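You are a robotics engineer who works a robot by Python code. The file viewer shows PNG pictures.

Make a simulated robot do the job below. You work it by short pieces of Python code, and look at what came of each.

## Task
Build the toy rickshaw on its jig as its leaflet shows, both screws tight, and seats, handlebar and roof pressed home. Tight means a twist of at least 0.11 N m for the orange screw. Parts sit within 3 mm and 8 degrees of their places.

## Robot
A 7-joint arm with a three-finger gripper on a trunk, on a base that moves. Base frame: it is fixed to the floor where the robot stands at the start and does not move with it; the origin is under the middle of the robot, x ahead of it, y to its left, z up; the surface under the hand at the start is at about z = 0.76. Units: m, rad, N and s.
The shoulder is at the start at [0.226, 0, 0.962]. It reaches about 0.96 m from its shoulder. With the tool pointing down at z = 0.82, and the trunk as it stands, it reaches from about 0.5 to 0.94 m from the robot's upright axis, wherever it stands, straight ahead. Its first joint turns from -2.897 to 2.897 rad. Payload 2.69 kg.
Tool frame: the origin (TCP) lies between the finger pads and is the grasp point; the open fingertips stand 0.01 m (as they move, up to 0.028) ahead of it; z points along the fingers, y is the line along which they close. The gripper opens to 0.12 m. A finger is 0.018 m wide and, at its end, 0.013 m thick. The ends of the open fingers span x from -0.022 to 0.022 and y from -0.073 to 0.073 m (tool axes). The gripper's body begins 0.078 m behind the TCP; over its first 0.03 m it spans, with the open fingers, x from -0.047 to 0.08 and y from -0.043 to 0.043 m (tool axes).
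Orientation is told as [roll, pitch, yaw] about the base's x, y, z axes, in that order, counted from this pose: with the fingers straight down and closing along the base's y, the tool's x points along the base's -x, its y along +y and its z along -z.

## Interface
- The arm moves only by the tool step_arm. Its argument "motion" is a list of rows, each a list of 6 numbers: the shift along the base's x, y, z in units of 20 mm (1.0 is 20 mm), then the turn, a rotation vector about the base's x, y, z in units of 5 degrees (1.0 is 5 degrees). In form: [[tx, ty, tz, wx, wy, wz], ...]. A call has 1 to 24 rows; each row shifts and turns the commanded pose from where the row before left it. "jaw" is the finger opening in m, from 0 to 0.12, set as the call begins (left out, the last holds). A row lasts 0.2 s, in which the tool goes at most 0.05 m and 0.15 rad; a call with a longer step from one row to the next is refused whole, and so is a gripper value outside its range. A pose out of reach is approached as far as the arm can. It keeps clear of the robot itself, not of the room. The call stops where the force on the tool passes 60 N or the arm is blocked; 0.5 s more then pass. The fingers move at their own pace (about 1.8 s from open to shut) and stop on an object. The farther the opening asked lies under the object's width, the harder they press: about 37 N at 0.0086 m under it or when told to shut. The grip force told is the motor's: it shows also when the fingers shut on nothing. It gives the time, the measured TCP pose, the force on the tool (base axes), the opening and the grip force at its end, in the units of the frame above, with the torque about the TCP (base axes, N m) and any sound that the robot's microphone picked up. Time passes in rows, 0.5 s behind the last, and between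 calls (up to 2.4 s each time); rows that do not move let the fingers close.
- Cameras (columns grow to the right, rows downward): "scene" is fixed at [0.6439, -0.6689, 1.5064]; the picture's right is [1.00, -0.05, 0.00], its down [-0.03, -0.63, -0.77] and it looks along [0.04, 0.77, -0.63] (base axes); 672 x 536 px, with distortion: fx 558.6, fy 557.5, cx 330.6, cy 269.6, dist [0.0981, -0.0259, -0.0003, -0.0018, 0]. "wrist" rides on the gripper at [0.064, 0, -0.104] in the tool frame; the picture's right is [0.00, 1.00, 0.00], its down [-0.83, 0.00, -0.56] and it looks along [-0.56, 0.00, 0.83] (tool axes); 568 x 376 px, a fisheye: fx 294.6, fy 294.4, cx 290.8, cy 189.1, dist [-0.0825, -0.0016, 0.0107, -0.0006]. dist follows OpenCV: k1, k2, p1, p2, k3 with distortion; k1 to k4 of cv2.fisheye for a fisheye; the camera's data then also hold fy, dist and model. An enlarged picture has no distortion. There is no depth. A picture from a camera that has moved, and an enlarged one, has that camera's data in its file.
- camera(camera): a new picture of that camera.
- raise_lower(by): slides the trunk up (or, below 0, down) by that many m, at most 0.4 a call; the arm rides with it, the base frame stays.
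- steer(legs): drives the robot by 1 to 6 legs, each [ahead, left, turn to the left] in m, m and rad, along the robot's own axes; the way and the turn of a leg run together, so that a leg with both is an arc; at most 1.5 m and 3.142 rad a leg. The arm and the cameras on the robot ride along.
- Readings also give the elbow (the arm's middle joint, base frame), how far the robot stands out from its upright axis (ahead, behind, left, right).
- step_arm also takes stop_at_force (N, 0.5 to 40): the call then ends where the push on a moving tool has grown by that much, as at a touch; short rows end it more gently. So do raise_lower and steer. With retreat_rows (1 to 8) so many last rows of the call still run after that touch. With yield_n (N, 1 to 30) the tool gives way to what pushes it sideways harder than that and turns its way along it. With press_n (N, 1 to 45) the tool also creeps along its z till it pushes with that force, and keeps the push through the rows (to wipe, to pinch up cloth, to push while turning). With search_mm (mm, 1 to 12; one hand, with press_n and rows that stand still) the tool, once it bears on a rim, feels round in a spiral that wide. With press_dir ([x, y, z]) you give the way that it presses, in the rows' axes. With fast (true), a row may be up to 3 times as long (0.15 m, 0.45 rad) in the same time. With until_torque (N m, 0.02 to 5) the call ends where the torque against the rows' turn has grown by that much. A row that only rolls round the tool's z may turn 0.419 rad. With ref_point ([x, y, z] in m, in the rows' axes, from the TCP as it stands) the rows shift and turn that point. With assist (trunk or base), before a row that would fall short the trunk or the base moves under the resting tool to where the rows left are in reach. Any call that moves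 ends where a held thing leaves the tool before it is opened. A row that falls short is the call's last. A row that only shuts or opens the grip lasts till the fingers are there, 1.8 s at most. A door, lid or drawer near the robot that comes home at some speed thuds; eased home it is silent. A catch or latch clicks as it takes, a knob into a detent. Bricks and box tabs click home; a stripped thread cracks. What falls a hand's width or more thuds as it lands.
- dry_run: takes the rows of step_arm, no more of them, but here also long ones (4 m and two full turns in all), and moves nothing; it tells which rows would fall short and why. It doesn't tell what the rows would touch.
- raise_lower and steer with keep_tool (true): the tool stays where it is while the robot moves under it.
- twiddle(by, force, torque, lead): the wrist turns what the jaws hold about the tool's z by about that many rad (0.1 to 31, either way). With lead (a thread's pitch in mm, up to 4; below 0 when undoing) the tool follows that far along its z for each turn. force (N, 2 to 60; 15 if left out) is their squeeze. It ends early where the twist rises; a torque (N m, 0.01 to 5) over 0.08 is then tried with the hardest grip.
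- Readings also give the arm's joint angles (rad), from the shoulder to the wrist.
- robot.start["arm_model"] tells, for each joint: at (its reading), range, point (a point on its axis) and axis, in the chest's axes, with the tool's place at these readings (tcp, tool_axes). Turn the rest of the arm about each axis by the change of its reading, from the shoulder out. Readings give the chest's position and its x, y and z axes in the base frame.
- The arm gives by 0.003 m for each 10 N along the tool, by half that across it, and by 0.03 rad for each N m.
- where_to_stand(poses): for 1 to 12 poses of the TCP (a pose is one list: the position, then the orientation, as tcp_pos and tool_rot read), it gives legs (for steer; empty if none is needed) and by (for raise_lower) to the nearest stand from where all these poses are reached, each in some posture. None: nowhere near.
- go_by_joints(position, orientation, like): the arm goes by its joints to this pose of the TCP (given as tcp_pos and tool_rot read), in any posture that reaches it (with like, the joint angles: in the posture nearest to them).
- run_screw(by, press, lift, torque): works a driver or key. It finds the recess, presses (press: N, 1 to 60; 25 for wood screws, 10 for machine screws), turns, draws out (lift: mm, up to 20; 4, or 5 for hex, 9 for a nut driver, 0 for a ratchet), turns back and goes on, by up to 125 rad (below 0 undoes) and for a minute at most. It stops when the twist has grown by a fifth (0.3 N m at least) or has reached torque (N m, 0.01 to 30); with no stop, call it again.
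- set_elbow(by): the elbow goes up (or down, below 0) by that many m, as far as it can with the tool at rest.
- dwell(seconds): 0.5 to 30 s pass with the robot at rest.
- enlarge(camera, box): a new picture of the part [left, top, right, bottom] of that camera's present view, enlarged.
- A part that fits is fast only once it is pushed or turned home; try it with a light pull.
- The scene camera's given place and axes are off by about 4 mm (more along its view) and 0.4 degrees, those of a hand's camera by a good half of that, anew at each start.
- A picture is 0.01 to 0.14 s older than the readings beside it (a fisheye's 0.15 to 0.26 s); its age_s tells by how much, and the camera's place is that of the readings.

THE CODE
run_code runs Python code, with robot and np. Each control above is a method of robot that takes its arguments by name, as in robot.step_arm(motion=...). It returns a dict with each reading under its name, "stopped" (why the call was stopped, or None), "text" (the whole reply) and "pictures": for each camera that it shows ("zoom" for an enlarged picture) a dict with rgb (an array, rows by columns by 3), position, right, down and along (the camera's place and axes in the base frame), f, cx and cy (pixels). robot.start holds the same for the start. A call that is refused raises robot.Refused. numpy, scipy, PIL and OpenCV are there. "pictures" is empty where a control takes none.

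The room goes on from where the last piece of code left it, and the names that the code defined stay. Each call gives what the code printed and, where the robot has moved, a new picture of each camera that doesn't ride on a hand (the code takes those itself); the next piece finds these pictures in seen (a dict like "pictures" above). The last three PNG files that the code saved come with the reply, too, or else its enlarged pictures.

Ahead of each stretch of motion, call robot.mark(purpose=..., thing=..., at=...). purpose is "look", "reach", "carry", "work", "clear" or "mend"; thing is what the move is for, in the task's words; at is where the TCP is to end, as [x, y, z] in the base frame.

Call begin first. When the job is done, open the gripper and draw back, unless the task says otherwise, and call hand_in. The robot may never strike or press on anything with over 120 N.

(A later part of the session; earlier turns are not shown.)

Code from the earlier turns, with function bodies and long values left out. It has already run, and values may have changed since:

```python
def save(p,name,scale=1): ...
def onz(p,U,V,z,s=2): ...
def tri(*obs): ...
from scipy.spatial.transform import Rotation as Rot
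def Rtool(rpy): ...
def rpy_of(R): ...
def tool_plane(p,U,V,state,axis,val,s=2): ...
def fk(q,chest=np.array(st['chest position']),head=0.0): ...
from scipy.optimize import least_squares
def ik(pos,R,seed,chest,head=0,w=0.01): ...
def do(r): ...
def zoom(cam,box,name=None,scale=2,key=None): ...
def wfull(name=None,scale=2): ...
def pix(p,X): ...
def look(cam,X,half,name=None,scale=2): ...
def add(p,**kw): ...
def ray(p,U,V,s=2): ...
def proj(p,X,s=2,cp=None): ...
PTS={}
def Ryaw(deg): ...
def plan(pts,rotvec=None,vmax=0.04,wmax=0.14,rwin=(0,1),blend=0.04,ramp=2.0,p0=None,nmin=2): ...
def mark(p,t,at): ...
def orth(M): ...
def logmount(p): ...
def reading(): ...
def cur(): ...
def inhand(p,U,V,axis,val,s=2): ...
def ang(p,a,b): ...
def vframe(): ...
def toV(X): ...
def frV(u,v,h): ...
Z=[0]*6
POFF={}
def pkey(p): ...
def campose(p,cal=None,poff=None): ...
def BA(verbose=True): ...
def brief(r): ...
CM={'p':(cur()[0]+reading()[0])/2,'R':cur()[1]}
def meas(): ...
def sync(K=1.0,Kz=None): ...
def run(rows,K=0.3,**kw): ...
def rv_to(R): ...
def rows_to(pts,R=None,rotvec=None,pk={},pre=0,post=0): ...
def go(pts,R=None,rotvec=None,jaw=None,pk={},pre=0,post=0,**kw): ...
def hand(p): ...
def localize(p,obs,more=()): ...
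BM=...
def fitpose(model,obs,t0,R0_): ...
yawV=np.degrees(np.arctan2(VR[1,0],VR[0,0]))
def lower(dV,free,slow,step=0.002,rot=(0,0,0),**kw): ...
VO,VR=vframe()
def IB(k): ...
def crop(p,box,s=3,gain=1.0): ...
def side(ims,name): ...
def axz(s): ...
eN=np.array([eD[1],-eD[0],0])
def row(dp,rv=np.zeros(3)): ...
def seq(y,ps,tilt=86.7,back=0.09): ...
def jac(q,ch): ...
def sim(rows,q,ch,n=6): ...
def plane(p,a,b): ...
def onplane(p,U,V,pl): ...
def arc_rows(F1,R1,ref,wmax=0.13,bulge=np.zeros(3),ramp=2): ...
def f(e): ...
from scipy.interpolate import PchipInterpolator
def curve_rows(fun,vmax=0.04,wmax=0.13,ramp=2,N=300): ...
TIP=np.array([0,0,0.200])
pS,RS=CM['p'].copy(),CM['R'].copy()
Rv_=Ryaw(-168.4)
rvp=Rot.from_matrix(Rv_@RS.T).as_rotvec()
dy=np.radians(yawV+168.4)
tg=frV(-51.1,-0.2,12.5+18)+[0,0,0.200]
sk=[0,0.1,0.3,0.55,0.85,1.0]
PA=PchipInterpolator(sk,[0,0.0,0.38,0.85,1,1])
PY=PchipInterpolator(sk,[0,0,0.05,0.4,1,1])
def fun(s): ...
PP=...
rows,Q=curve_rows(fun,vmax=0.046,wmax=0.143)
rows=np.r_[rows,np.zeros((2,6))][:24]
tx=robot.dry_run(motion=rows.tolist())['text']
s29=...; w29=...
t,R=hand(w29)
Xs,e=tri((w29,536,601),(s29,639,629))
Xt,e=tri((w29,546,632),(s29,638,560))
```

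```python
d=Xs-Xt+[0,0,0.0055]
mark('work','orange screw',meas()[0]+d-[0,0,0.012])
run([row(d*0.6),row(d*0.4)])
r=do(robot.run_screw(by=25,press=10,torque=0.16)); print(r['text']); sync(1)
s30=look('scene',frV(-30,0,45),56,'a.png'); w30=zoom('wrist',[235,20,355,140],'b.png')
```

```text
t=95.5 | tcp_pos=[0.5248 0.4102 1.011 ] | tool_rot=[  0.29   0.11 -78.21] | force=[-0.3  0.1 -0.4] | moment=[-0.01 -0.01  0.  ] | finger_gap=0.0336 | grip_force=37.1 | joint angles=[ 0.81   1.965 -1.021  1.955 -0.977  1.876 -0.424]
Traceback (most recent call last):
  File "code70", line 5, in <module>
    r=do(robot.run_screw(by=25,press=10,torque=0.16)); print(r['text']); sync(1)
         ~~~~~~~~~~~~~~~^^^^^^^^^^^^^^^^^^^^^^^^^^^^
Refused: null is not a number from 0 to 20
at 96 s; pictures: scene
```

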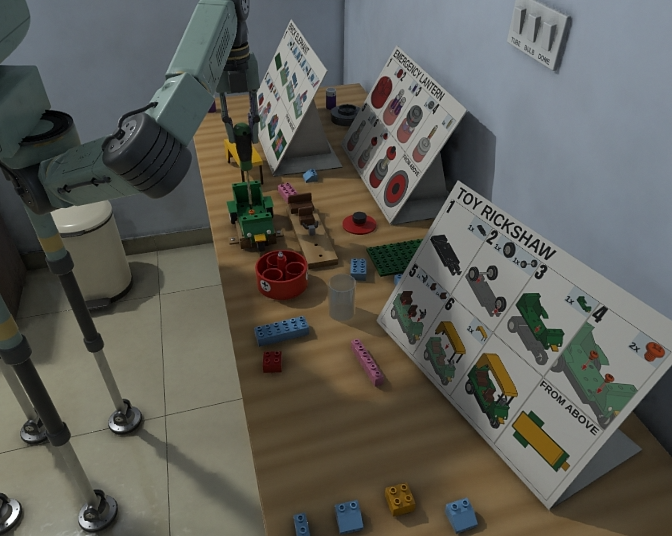

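```python
r=do(robot.run_screw(by=25,press=10,lift=4,torque=0.16)); sync(1)
s30=look('scene',frV(-30,0,45),56,'a.png'); w30=zoom('wrist',[235,20,355,140],'b.png')
```

```text
t=155.1 | tcp_pos=[0.526  0.4081 1.0044] | tool_rot=[ -0.23   1.49 127.94] | force=[ 0.5  0.2 -0.8] | moment=[0.   0.05 0.01] | finger_gap=0.0336 | grip_force=37.2 | joint angles=[ 0.941  2.178 -1.127  1.972 -0.866  1.684  2.115]
   >> ['turned: 16.197']
at 155 s; pictures: scene, a.png, b.png
```

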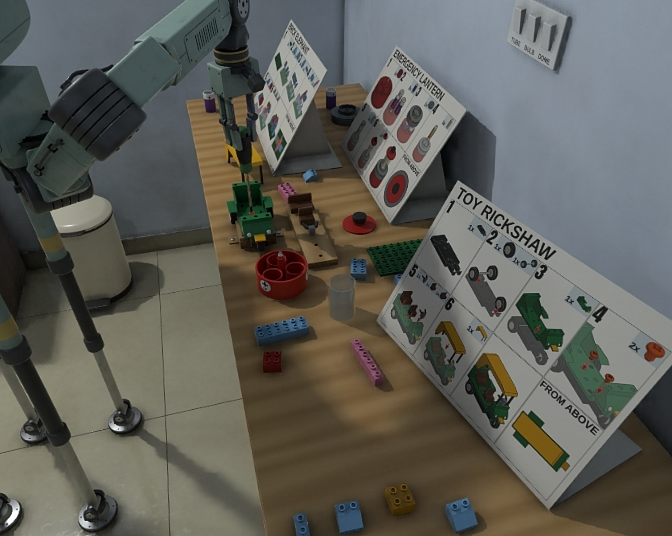

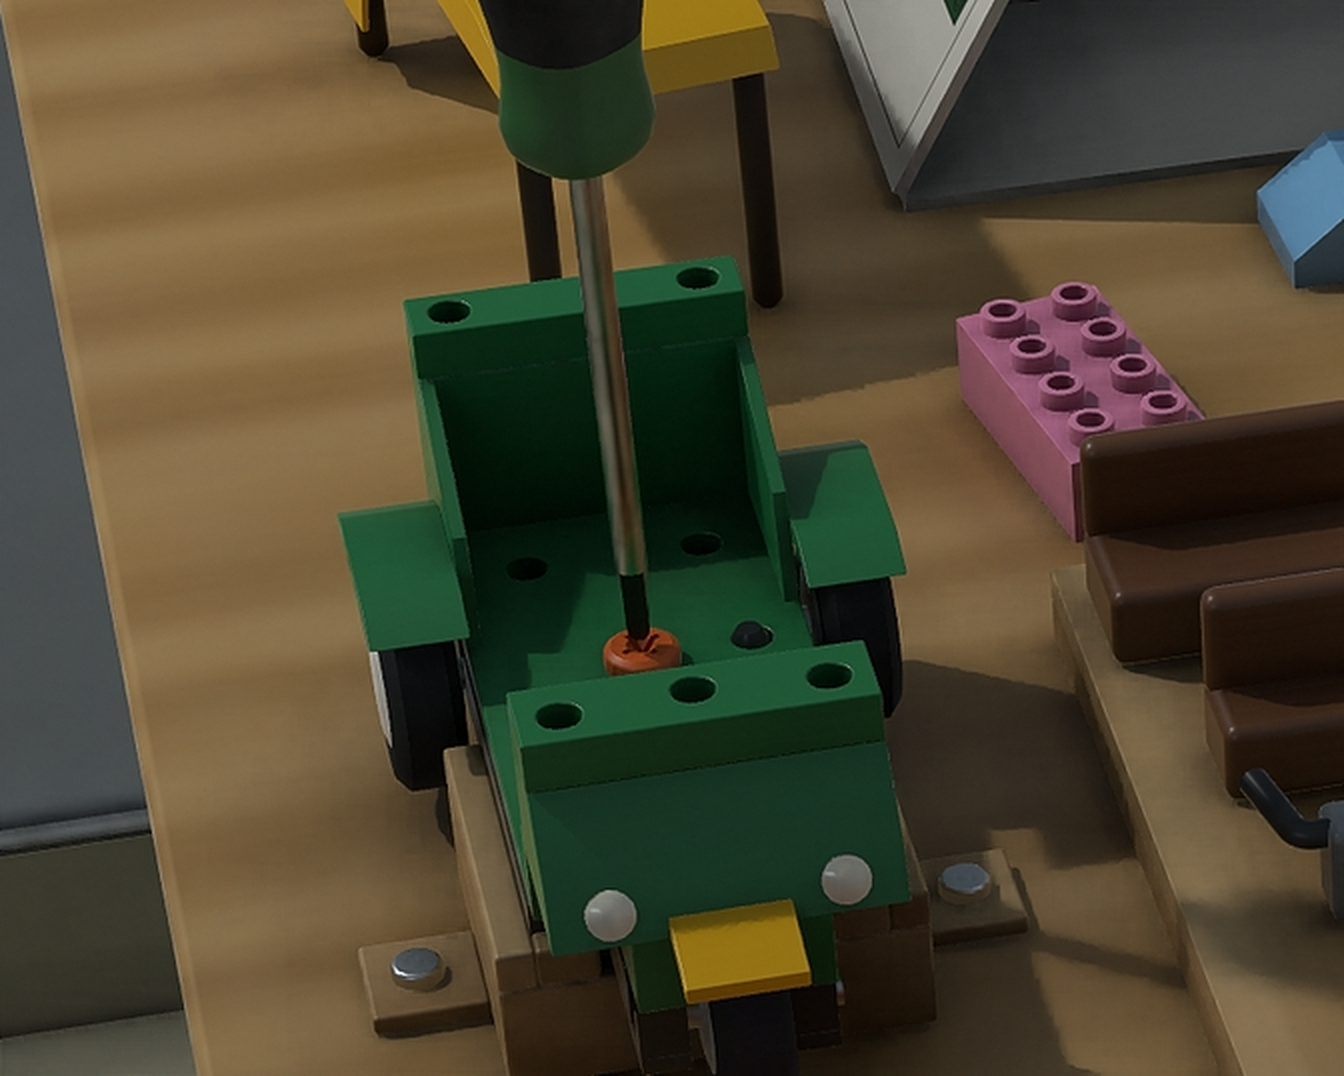

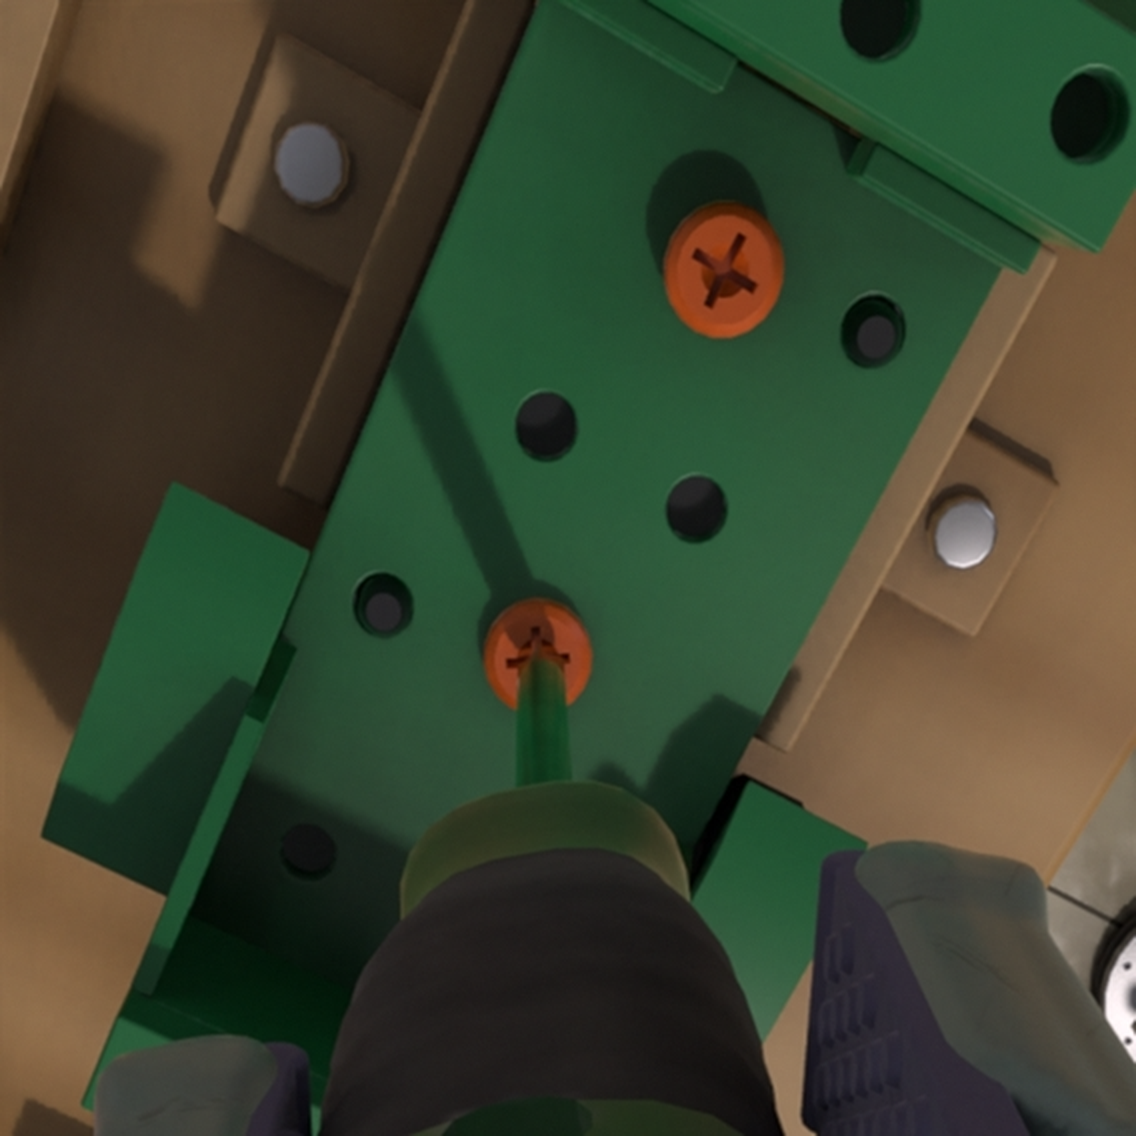

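```python
print(r['stopped'],'|',r['text'])
localize(w30,[('bolt',(965,534)),('tab',(974,635)),('tab2',(1058,485)),(IB('bFp'),(1090,114)),(IB('bd1'),(546,425)),(IB('bd2'),(696,509)),(IB('bb1'),(308,851)),(IB('bpR'),(383,604)),(IB('bpF'),(874,329))])
t,R=hand(w30)
Xs,e=tri((w30,538,660),(s30,642,645)); print('screw',toV(Xs),e)
Xt,e=tri((w30,541,652),(s30,638,638)); print('tip',toV(Xt),e,1000*R.T@(Xt-t),np.degrees(rpy_of(R)))
print('front screw',toV(onz(w30,725,270,VO[2]+0.012)))
```

```text
None | t: 155.1
tcp_pos: [0.526, 0.4081, 1.0044]
tool_rot: [-0.004, 0.026, 2.233]
force: [0.5, 0.2, -0.8]
moment: [0.0, 0.05, 0.01]
finger_gap: 0.0336
grip_force: 37.2
joint angles: [0.941, 2.178, -1.127, 1.972, -0.866, 1.684, 2.115]
elbow: [0.3712, 0.0881, 1.1822]
trunk travel left (down, up): [-0.539, 0.074]
robot x, y, heading: [-0.0509, 0.2974, 0.0]
stands out: [0.636, 0.306, 0.306, 0.306]
chest position: [0.0755, 0.302, 0.9621]
chest axes: [[1.0, 0.0001, 0.0], [-0.0001, 1.0, 0.0], [0.0, 0.0, 1.0]]
turned: 16.197
offset [ 0.71  0.58 -2.36  2.97  2.29 -0.97] res px [ 2.1 -3.5  0.8 -0.3  2.8 -1.6 -2.   2.6  0.7  0.6 -0.6 -1.2  0.5  1.  -0.5 -1.4 -2.7  2.1]
screw [-51.1  -0.4   8.8] [0.1, 0.1]
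tip [-49.7  -0.7  11.3] [0.4, 0.4] [ -4.1814  -0.1342 200.0032] [ -0.1109   1.5196 128.1201]
front screw [-0.1 -0.5 12. ]
at 155 s; pictures: none, as the robot has not moved
```

```python
r=do(robot.run_screw(by=8,press=10,lift=4,torque=0.16)); sync(1)
s31=look('scene',frV(-30,0,45),56,'a.png'); w31=zoom('wrist',[235,20,355,140],'b.png')
```

```text
t=164.2 | tcp_pos=[0.526  0.4093 1.0007] | tool_rot=[ -0.11   1.89 159.8 ] | force=[ 1.2 -0.2 -0.6] | moment=[ 0.11 -0.14  0.02] | finger_gap=0.0336 | grip_force=37.0 | joint angles=[ 0.93   2.145 -1.119  1.99  -0.895  1.684  1.588]
   >> ['turned: 2.513', 'stopped: the twist has grown']
at 164 s; pictures: scene, a.png, b.png
```

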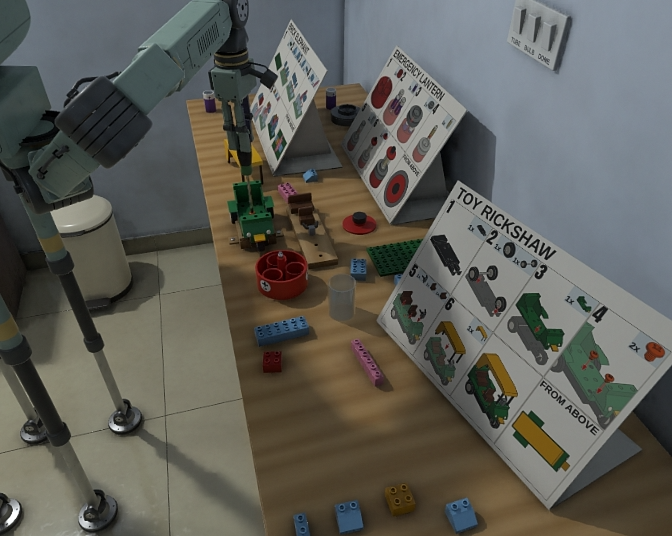

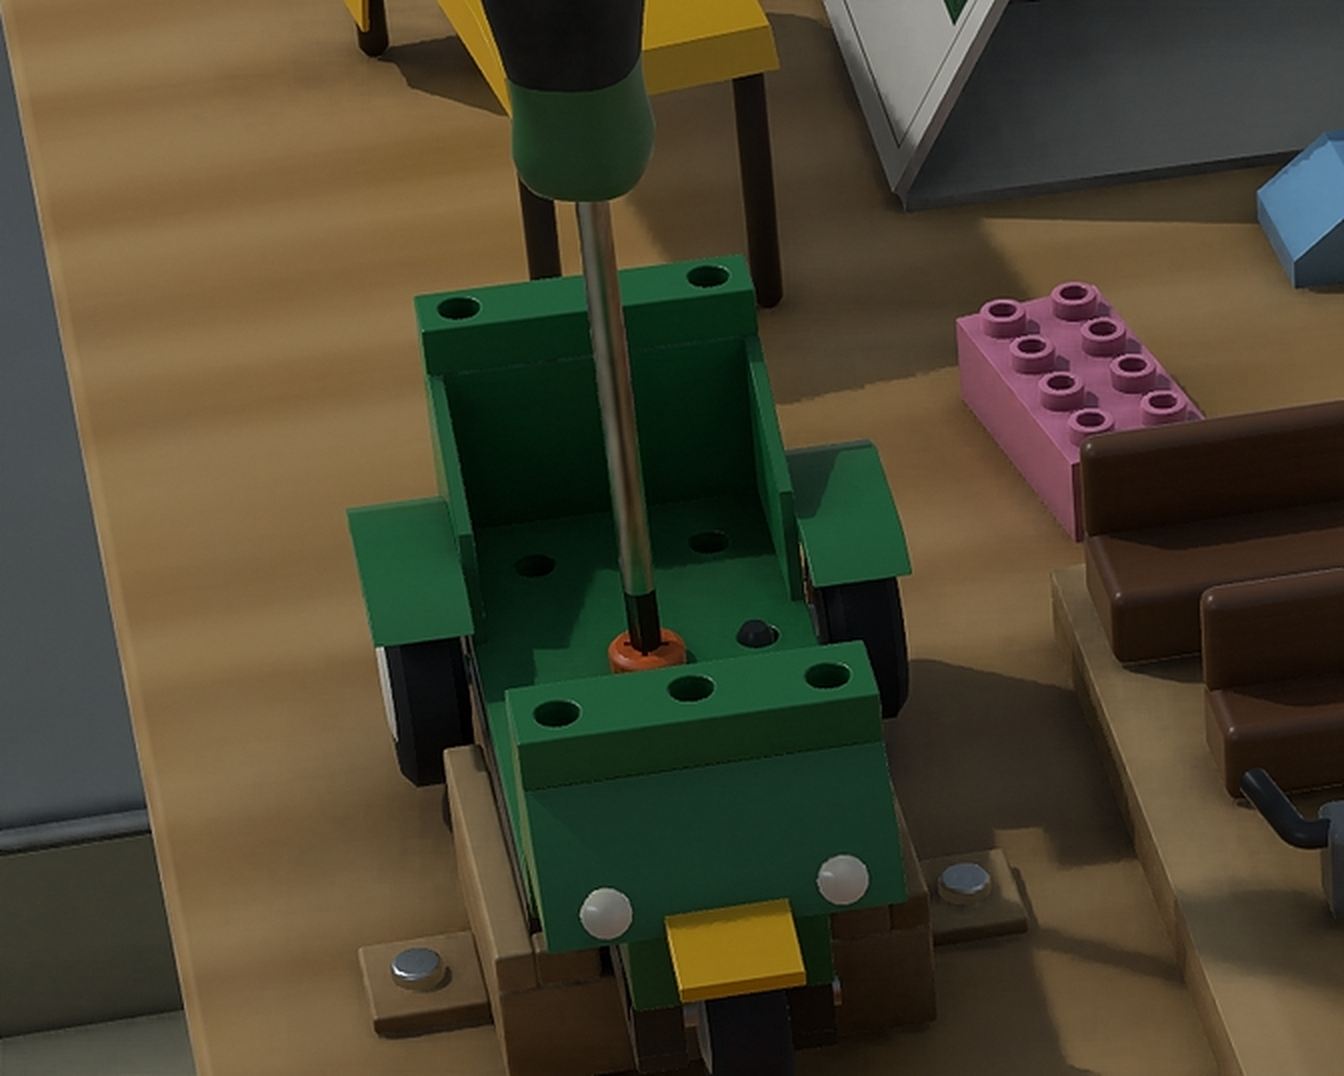

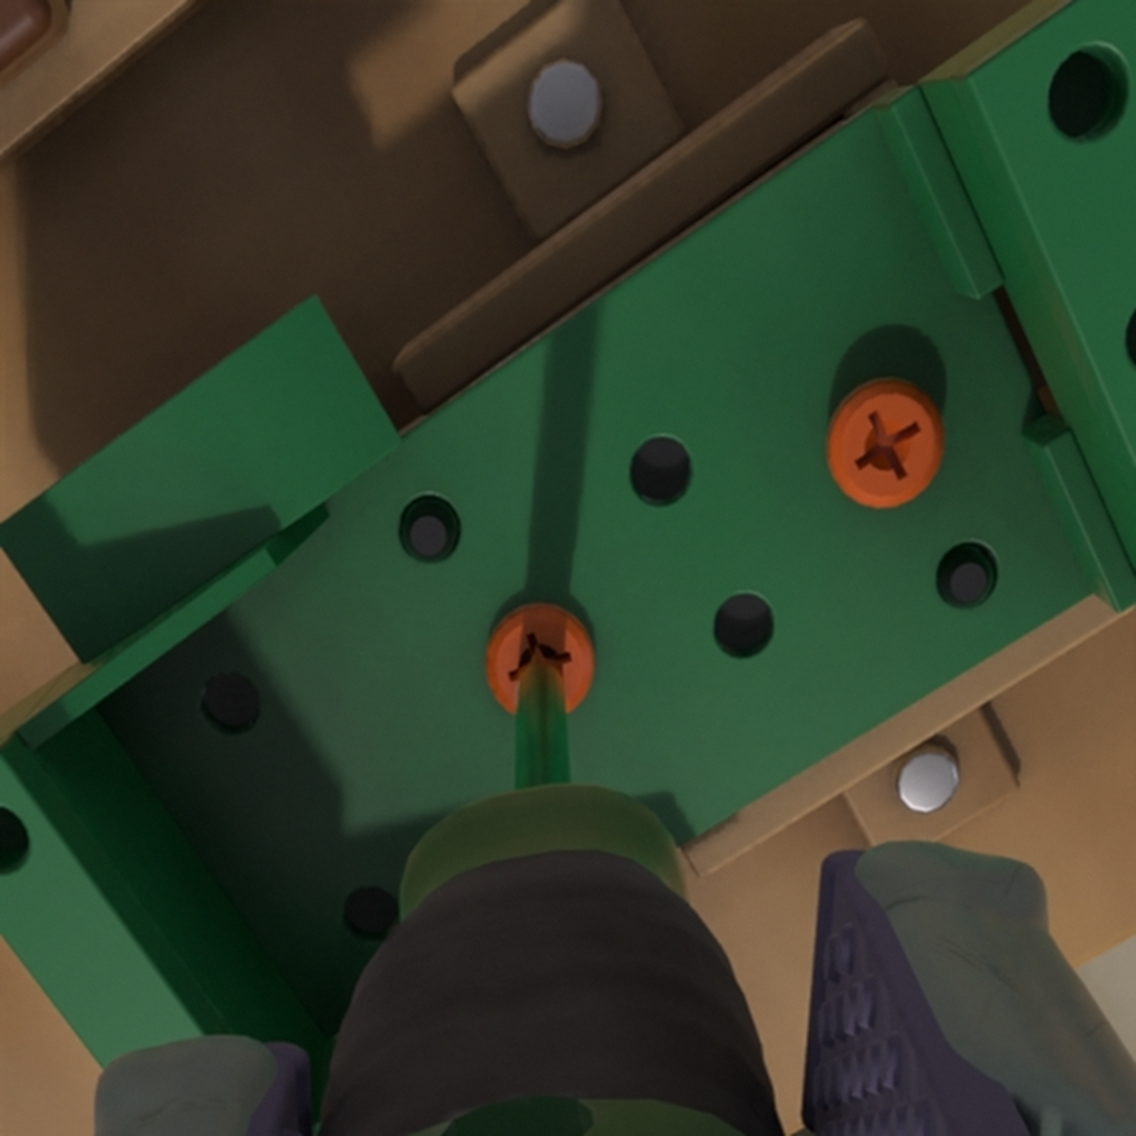

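```python
def torque_check(tip,n=16,step=1.0,lim=0.15):
    R=meas()[1]; rp=R@tip; ax=rp-R@np.array([0,0,0.015]); ax/=np.linalg.norm(ax)
    rows=[Z]*4+[[0,0,0]+list(ax*step/5)]*n
    r=run(rows,press_n=10,until_torque=lim,ref_point=[float(x) for x in rp])
    print('axial torque',np.array(r['moment'])@ax,'rolled',np.degrees(Rot.from_matrix(meas()[1]@R.T).as_rotvec()@ax))
    return r
r=torque_check(np.array([-0.0045,0,0.196]))
w32=zoom('wrist',[235,20,355,140],'b.png')
```

```text
t=168.1 | tcp_pos=[0.5266 0.4097 0.9989] | tool_rot=[  0.23   1.83 153.78] | force=[-1.   0.6  0. ] | moment=[-0.01  0.03  0.13] | finger_gap=0.0336 | grip_force=36.8 | joint angles=[ 0.935  2.175 -1.136  1.983 -0.878  1.669  1.674]
   >> ['stopped in row 12: the torque grew by the amount asked; the commanded pose is now the measured one']
axial torque -0.13015692180959068 rolled 6.008212093368555
at 168 s; pictures: scene, b.png
```

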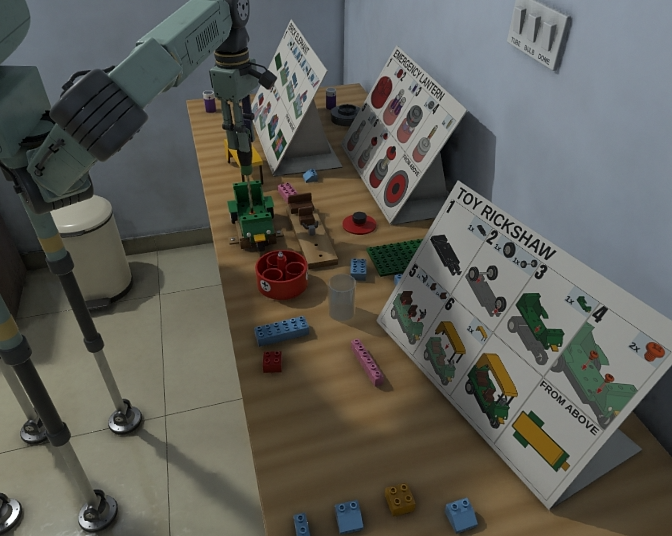

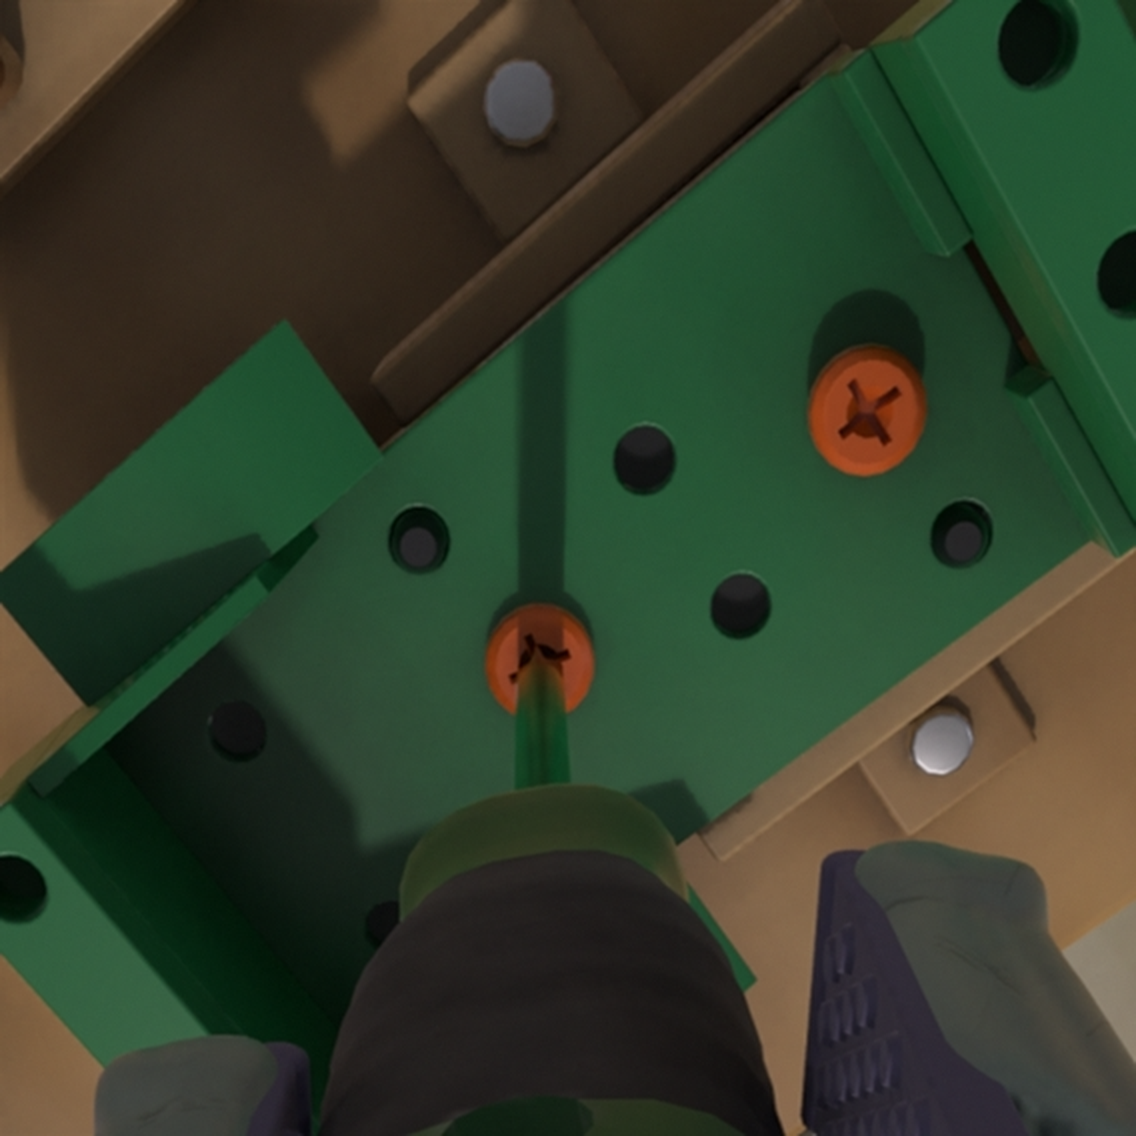

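```python
TIP=np.array([-0.0046,-0.0001,0.200])
RF=Ryaw(165)
p0=CM['p'].copy()
tg=frV(0,-0.3,12+9)-RF@TIP
mark('carry','screwdriver',tg)
go([p0+[0,0,0.024],tg+[0,0,0.012],tg],RF,post=2,pk=dict(vmax=0.018,blend=0.012))
s33=look('scene',frV(-30,0,45),56,'a.png'); w33=zoom('wrist',[235,20,355,140],'b.png')
```

```text
t=169.9 | tcp_pos=[0.5415 0.3588 1.0115] | tool_rot=[  0.06  -0.11 164.67] | force=[ 0.8  0.6 -1.3] | moment=[0.01 0.   0.01] | finger_gap=0.0336 | grip_force=37.1 | joint angles=[ 0.96   1.99  -1.042  1.934 -0.967  1.861  1.447]
   >> ['mean force: [-0.28, -0.1, -1.41]']
   at [0.5411 0.3586 1.0114] err cam [-0.2  0.4 -0.3] read [ 0.5  0.7 -0.2] rpy [  0.01  -0.14 164.62]
at 170 s; pictures: scene, a.png, b.png
```

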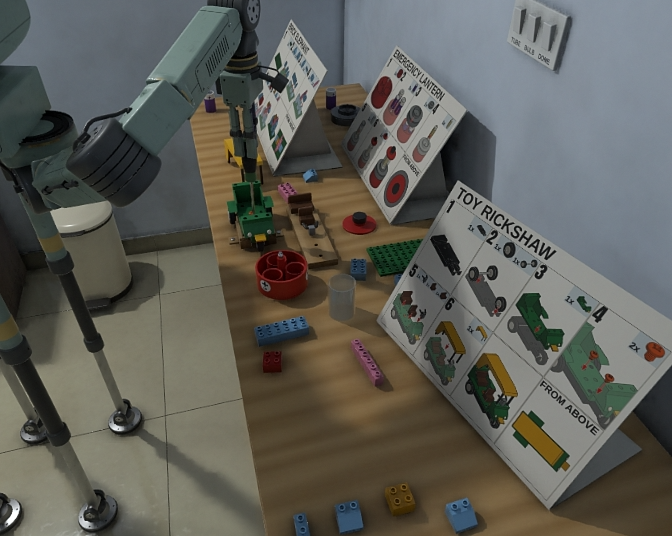

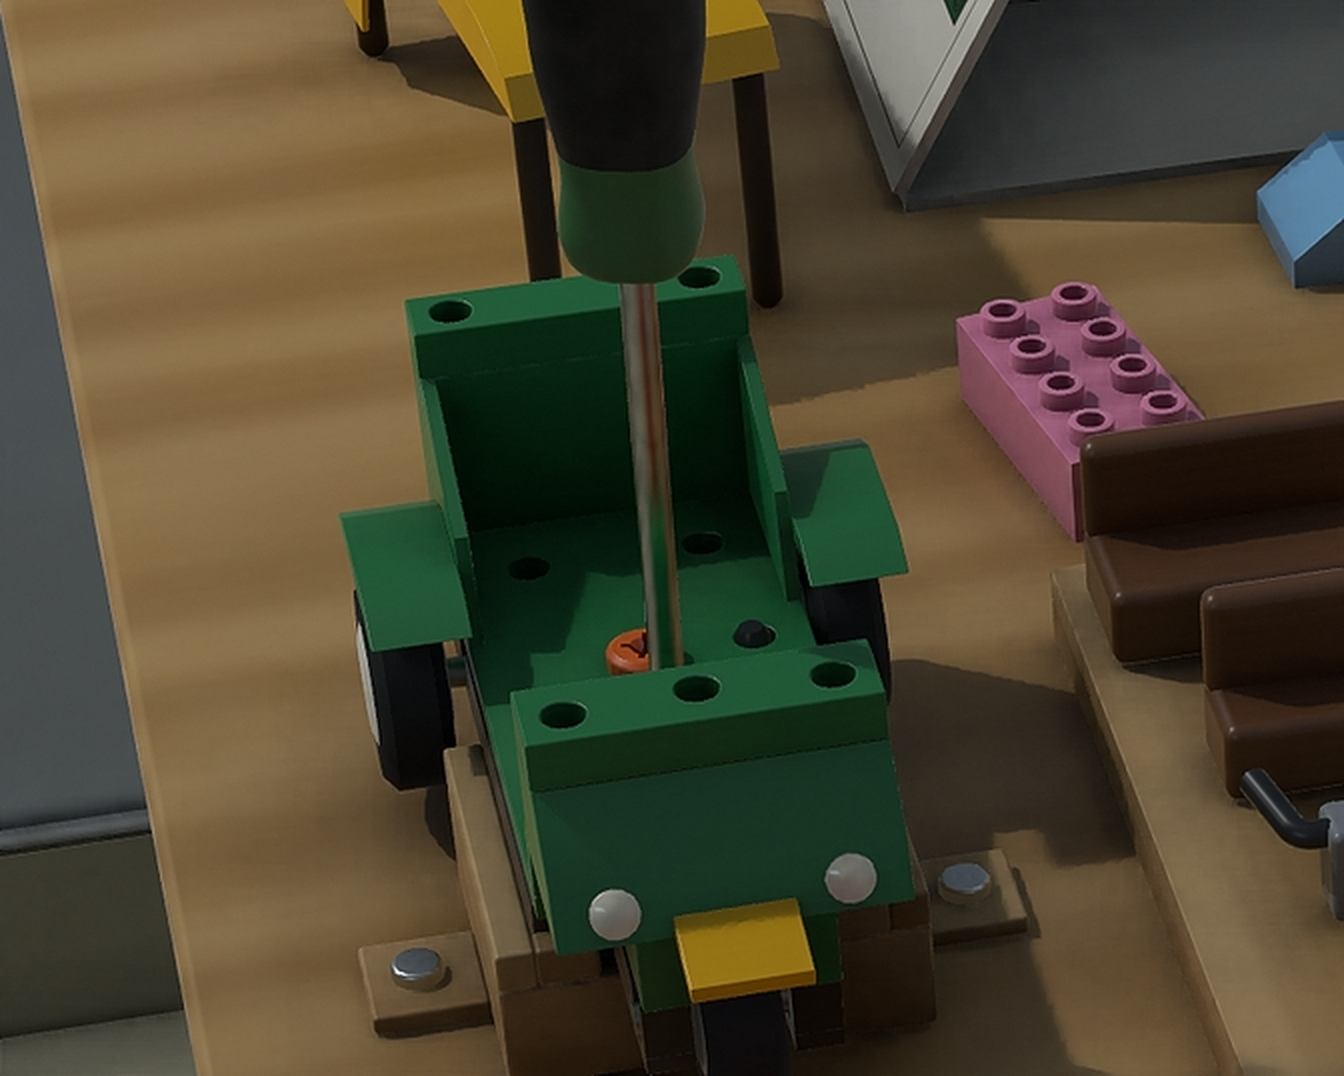

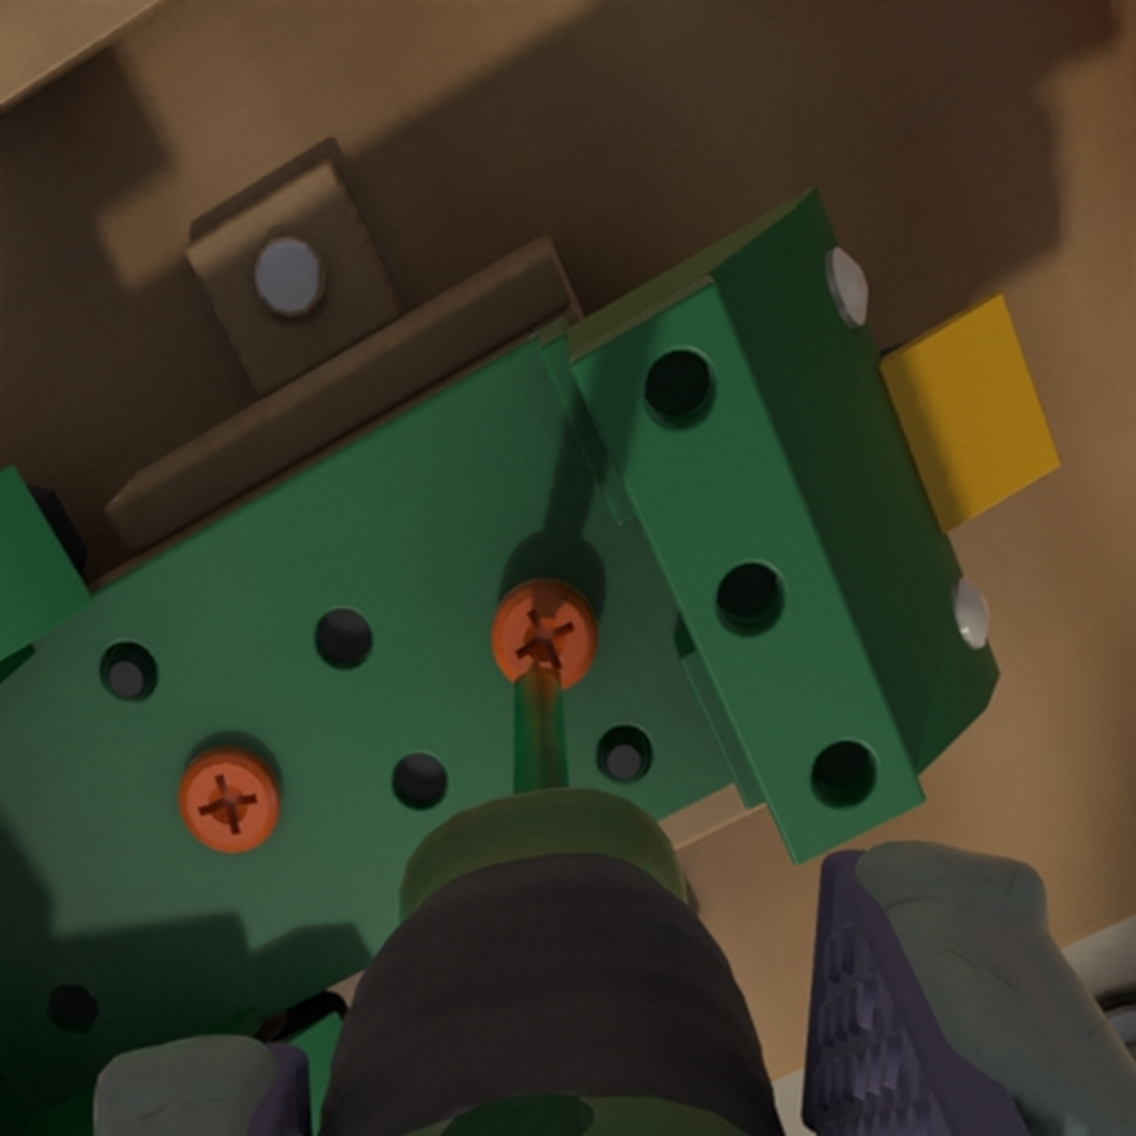

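```python
def fitbody(obs,freew=None):
    """body flat on the jig: u, v, yaw; plus the pose offset of one wrist picture"""
    k=pkey(freew) if freew is not None else None
    def f(x):
        if k: POFF[k]=x[3:]
        tb=frV(x[0]*1000,x[1]*1000,0); Rb=Rot.from_rotvec([0,0,x[2]]).as_matrix()@VR
        r=[(proj(p,PTS[n] if n not in BM else tb+Rb@BM[n]/1000)-uv)/1.5 for p,d in obs for n,uv in d.items()]
        return np.concatenate(r+[x[3:]/np.array([.0015]*3+[.002]*3)])
    s=least_squares(f,np.zeros(9),x_scale=1e-3); f(s.x); print('body u,v,yaw',1000*s.x[:2],np.degrees(s.x[2]),'off',np.round(1000*s.x[3:],1),'res',np.round(1.5*s.fun[:-6],1))
    return frV(s.x[0]*1000,s.x[1]*1000,0),Rot.from_rotvec([0,0,s.x[2]]).as_matrix()@VR
tb,Rb=fitbody([(s33,dict(bFp=(562,714),bFc=(696,688),bFm=(833,674),bRp=(450,311),bRm=(698,277),bb2=(529,568),bb1=(703,543))),(w33,dict(bFm=(680,389),bFc=(751,598),bFp=(845,774),bd1=(344,637),bd2=(420,779),bpF=(624,753),bpR=(129,670),bb2=(74,1008)))],w33)
t,R=hand(w33); Xs=onz(w33,545,641,VO[2]+0.012); h_=inhand(w33,540,662,2,0.200); Xt=t+R@h_; print(toV(Xs),toV(Xt),1000*h_)
pl=plane(s33,(638,285),(667,665)); print('tip on scene plane',toV(onplane(w33,540,662,pl)), (Xt-pl[0])@pl[1])
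```

```text
body u,v,yaw [0.0233 0.5042] 0.134631536603711 off [ 0.7 -0.  -0.6 -0.7  0.3 -0.3] res [ 0.9  0.   0.  -0.1 -1.4 -0.4  0.8  0.6  0.6  0.5  0.7 -0.2 -1.8 -0.2 -0.1 -0.1 -0.  -0.4 -1.  -1.1  0.8  1.2  0.5  0.8  0.8 -0.3  0.7 -0.  -1.7
 -0. ]
[-0.4 -0.2 12. ] [-1.4 -0.7 20.1] [ -5.1976  -0.5877 200.    ]
tip on scene plane [-1.9 -1.6 15.6] -0.0008744145523185054
at 170 s; pictures: none, as the robot has not moved
```

```python
d=VR@np.array([0.0009,0.0002,-0.003])
mark('work','second orange screw',meas()[0]+d-[0,0,0.011])
run([row(d)])
r=do(robot.run_screw(by=25,press=10,lift=4,torque=0.16)); sync(1)
s34=look('scene',frV(-30,0,30),56,'a.png'); w34=zoom('wrist',[235,20,355,140],'b.png')
```

```text
t=170.5 | tcp_pos=[0.5412 0.3579 1.0098] | tool_rot=[ -0.06  -0.11 164.67] | force=[ 0.2  0.  -0.7] | moment=[-0.01 -0.03 -0.01] | finger_gap=0.0336 | grip_force=36.9 | joint angles=[ 0.962  1.986 -1.045  1.939 -0.97   1.857  1.449]
t=225.6 | tcp_pos=[0.5366 0.3567 1.0054] | tool_rot=[  0.29   1.72 117.11] | force=[ 0.8  0.4 -0.6] | moment=[ 0.01 -0.02 -0.01] | finger_gap=0.0336 | grip_force=36.6 | joint angles=[ 1.068  2.171 -1.131  1.967 -0.873  1.698  2.171]
   >> ['turned: 11.624']
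at 226 s; pictures: scene, a.png, b.png
```

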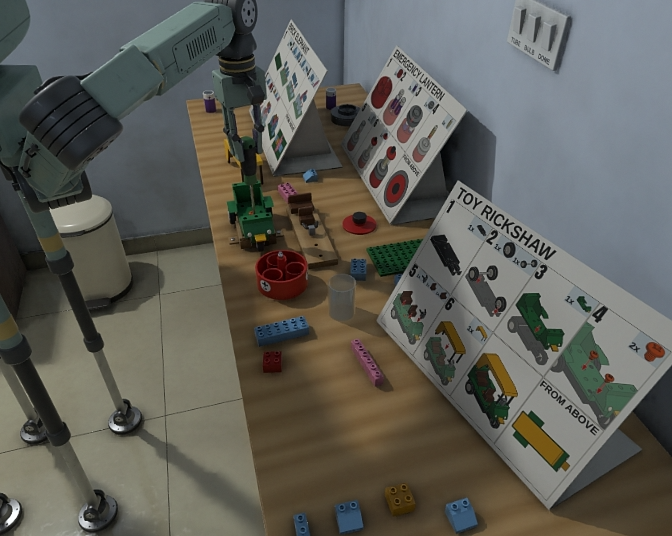

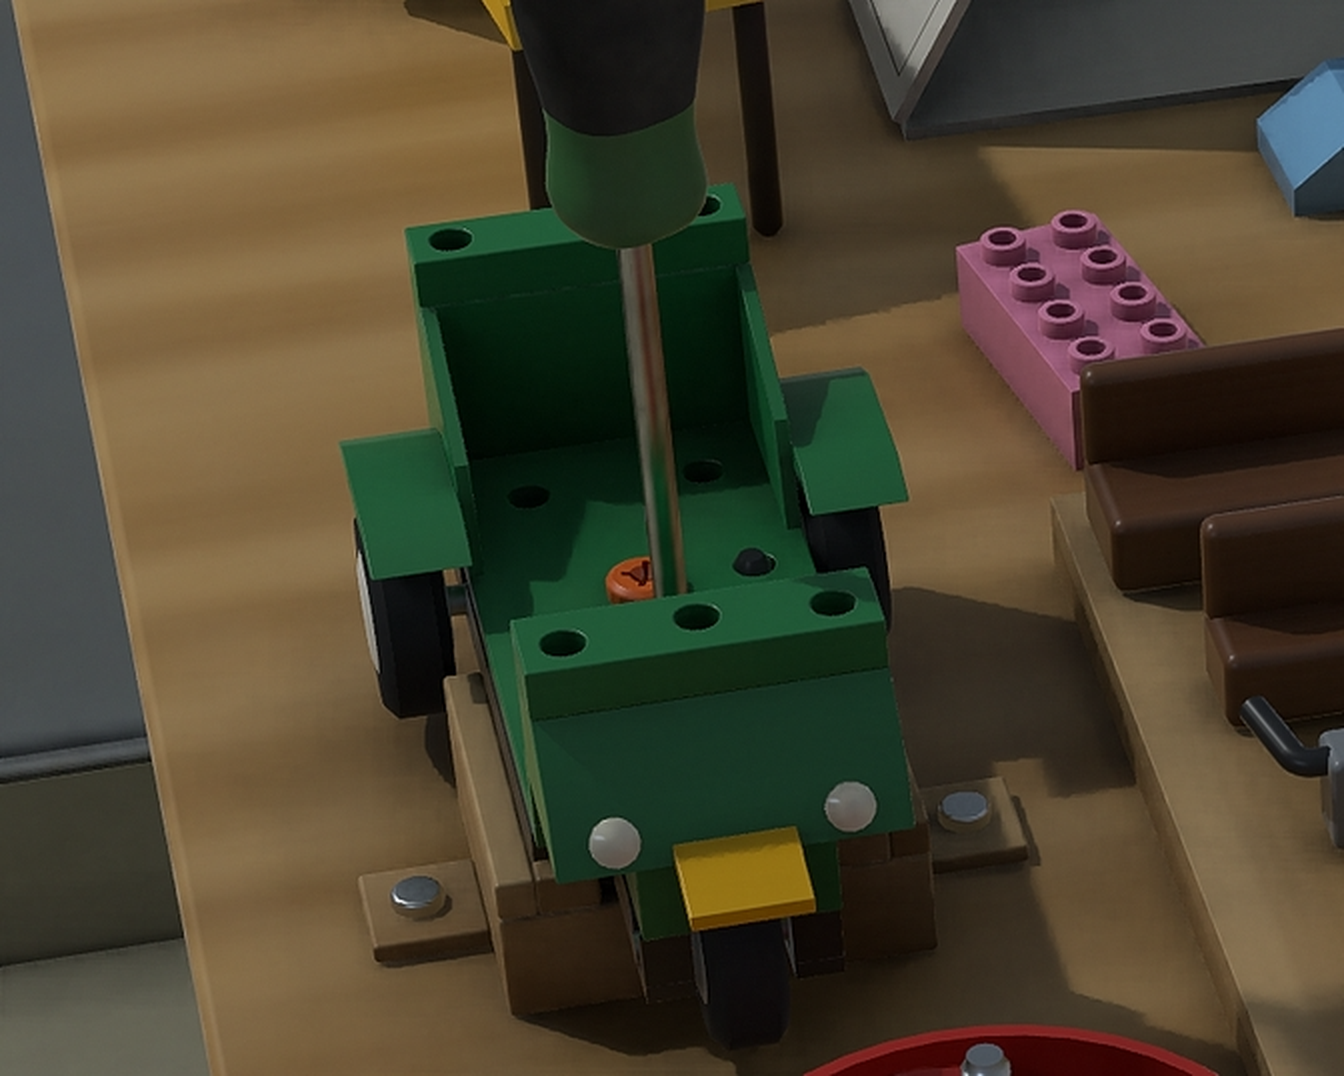

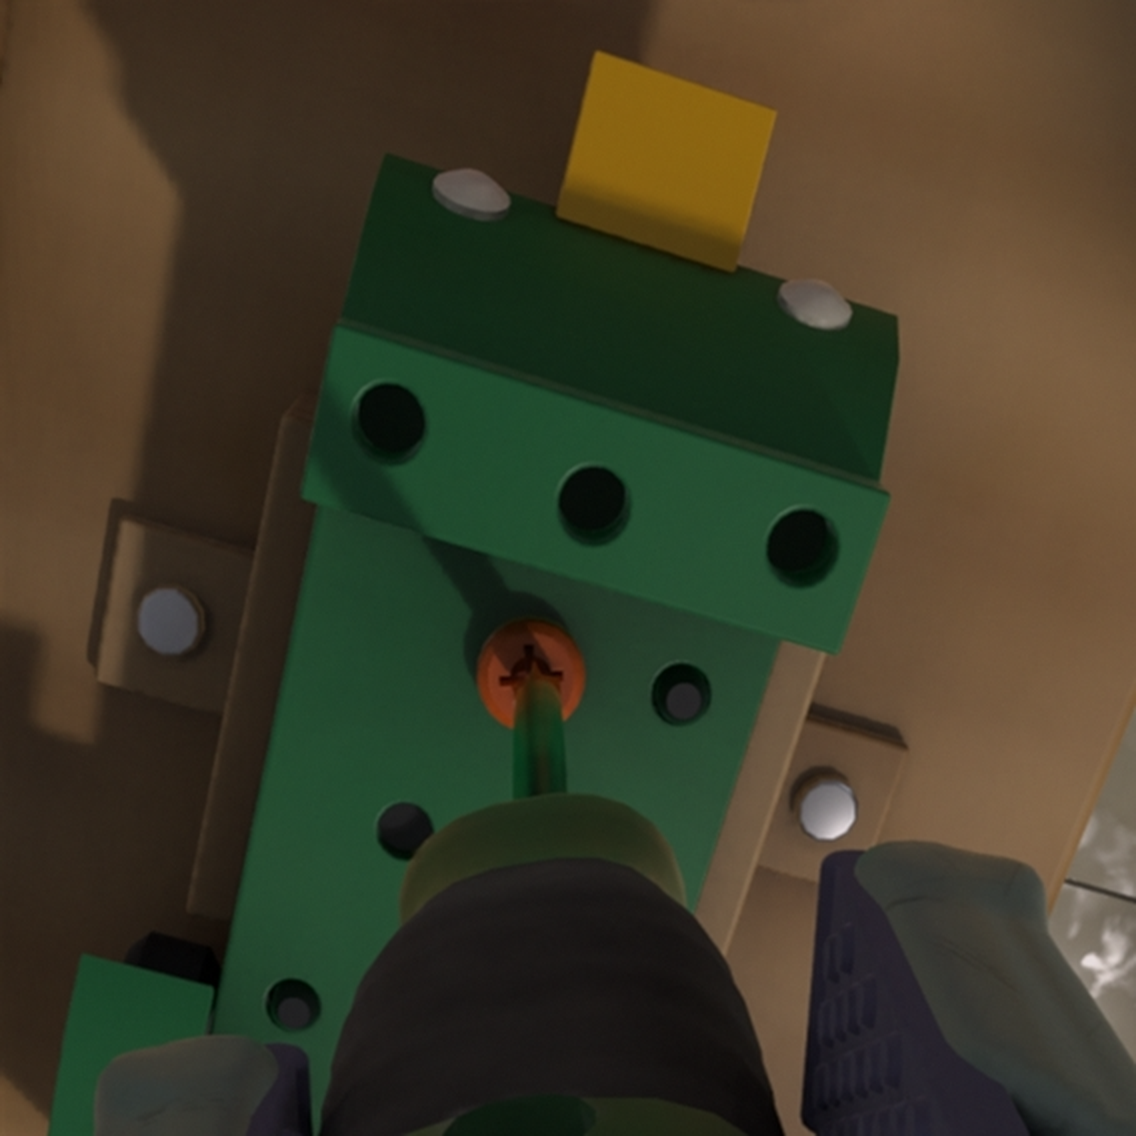

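```python
r=do(robot.run_screw(by=12,press=10,lift=4,torque=0.16)); sync(1)
s35=look('scene',frV(-30,0,30),56,'a.png'); w35=zoom('wrist',[235,20,355,140],'b.png')
```

```text
t=246.7 | tcp_pos=[0.5385 0.3597 0.9987] | tool_rot=[  0.69   2.35 158.08] | force=[0.  0.3 0.4] | moment=[-0.02  0.03  0.05] | finger_gap=0.0336 | grip_force=37.1 | joint angles=[ 1.061  2.142 -1.119  1.99  -0.908  1.693  1.484]
   >> ['turned: 7.261', 'stopped: the twist has grown']
at 247 s; pictures: scene, a.png, b.png
```

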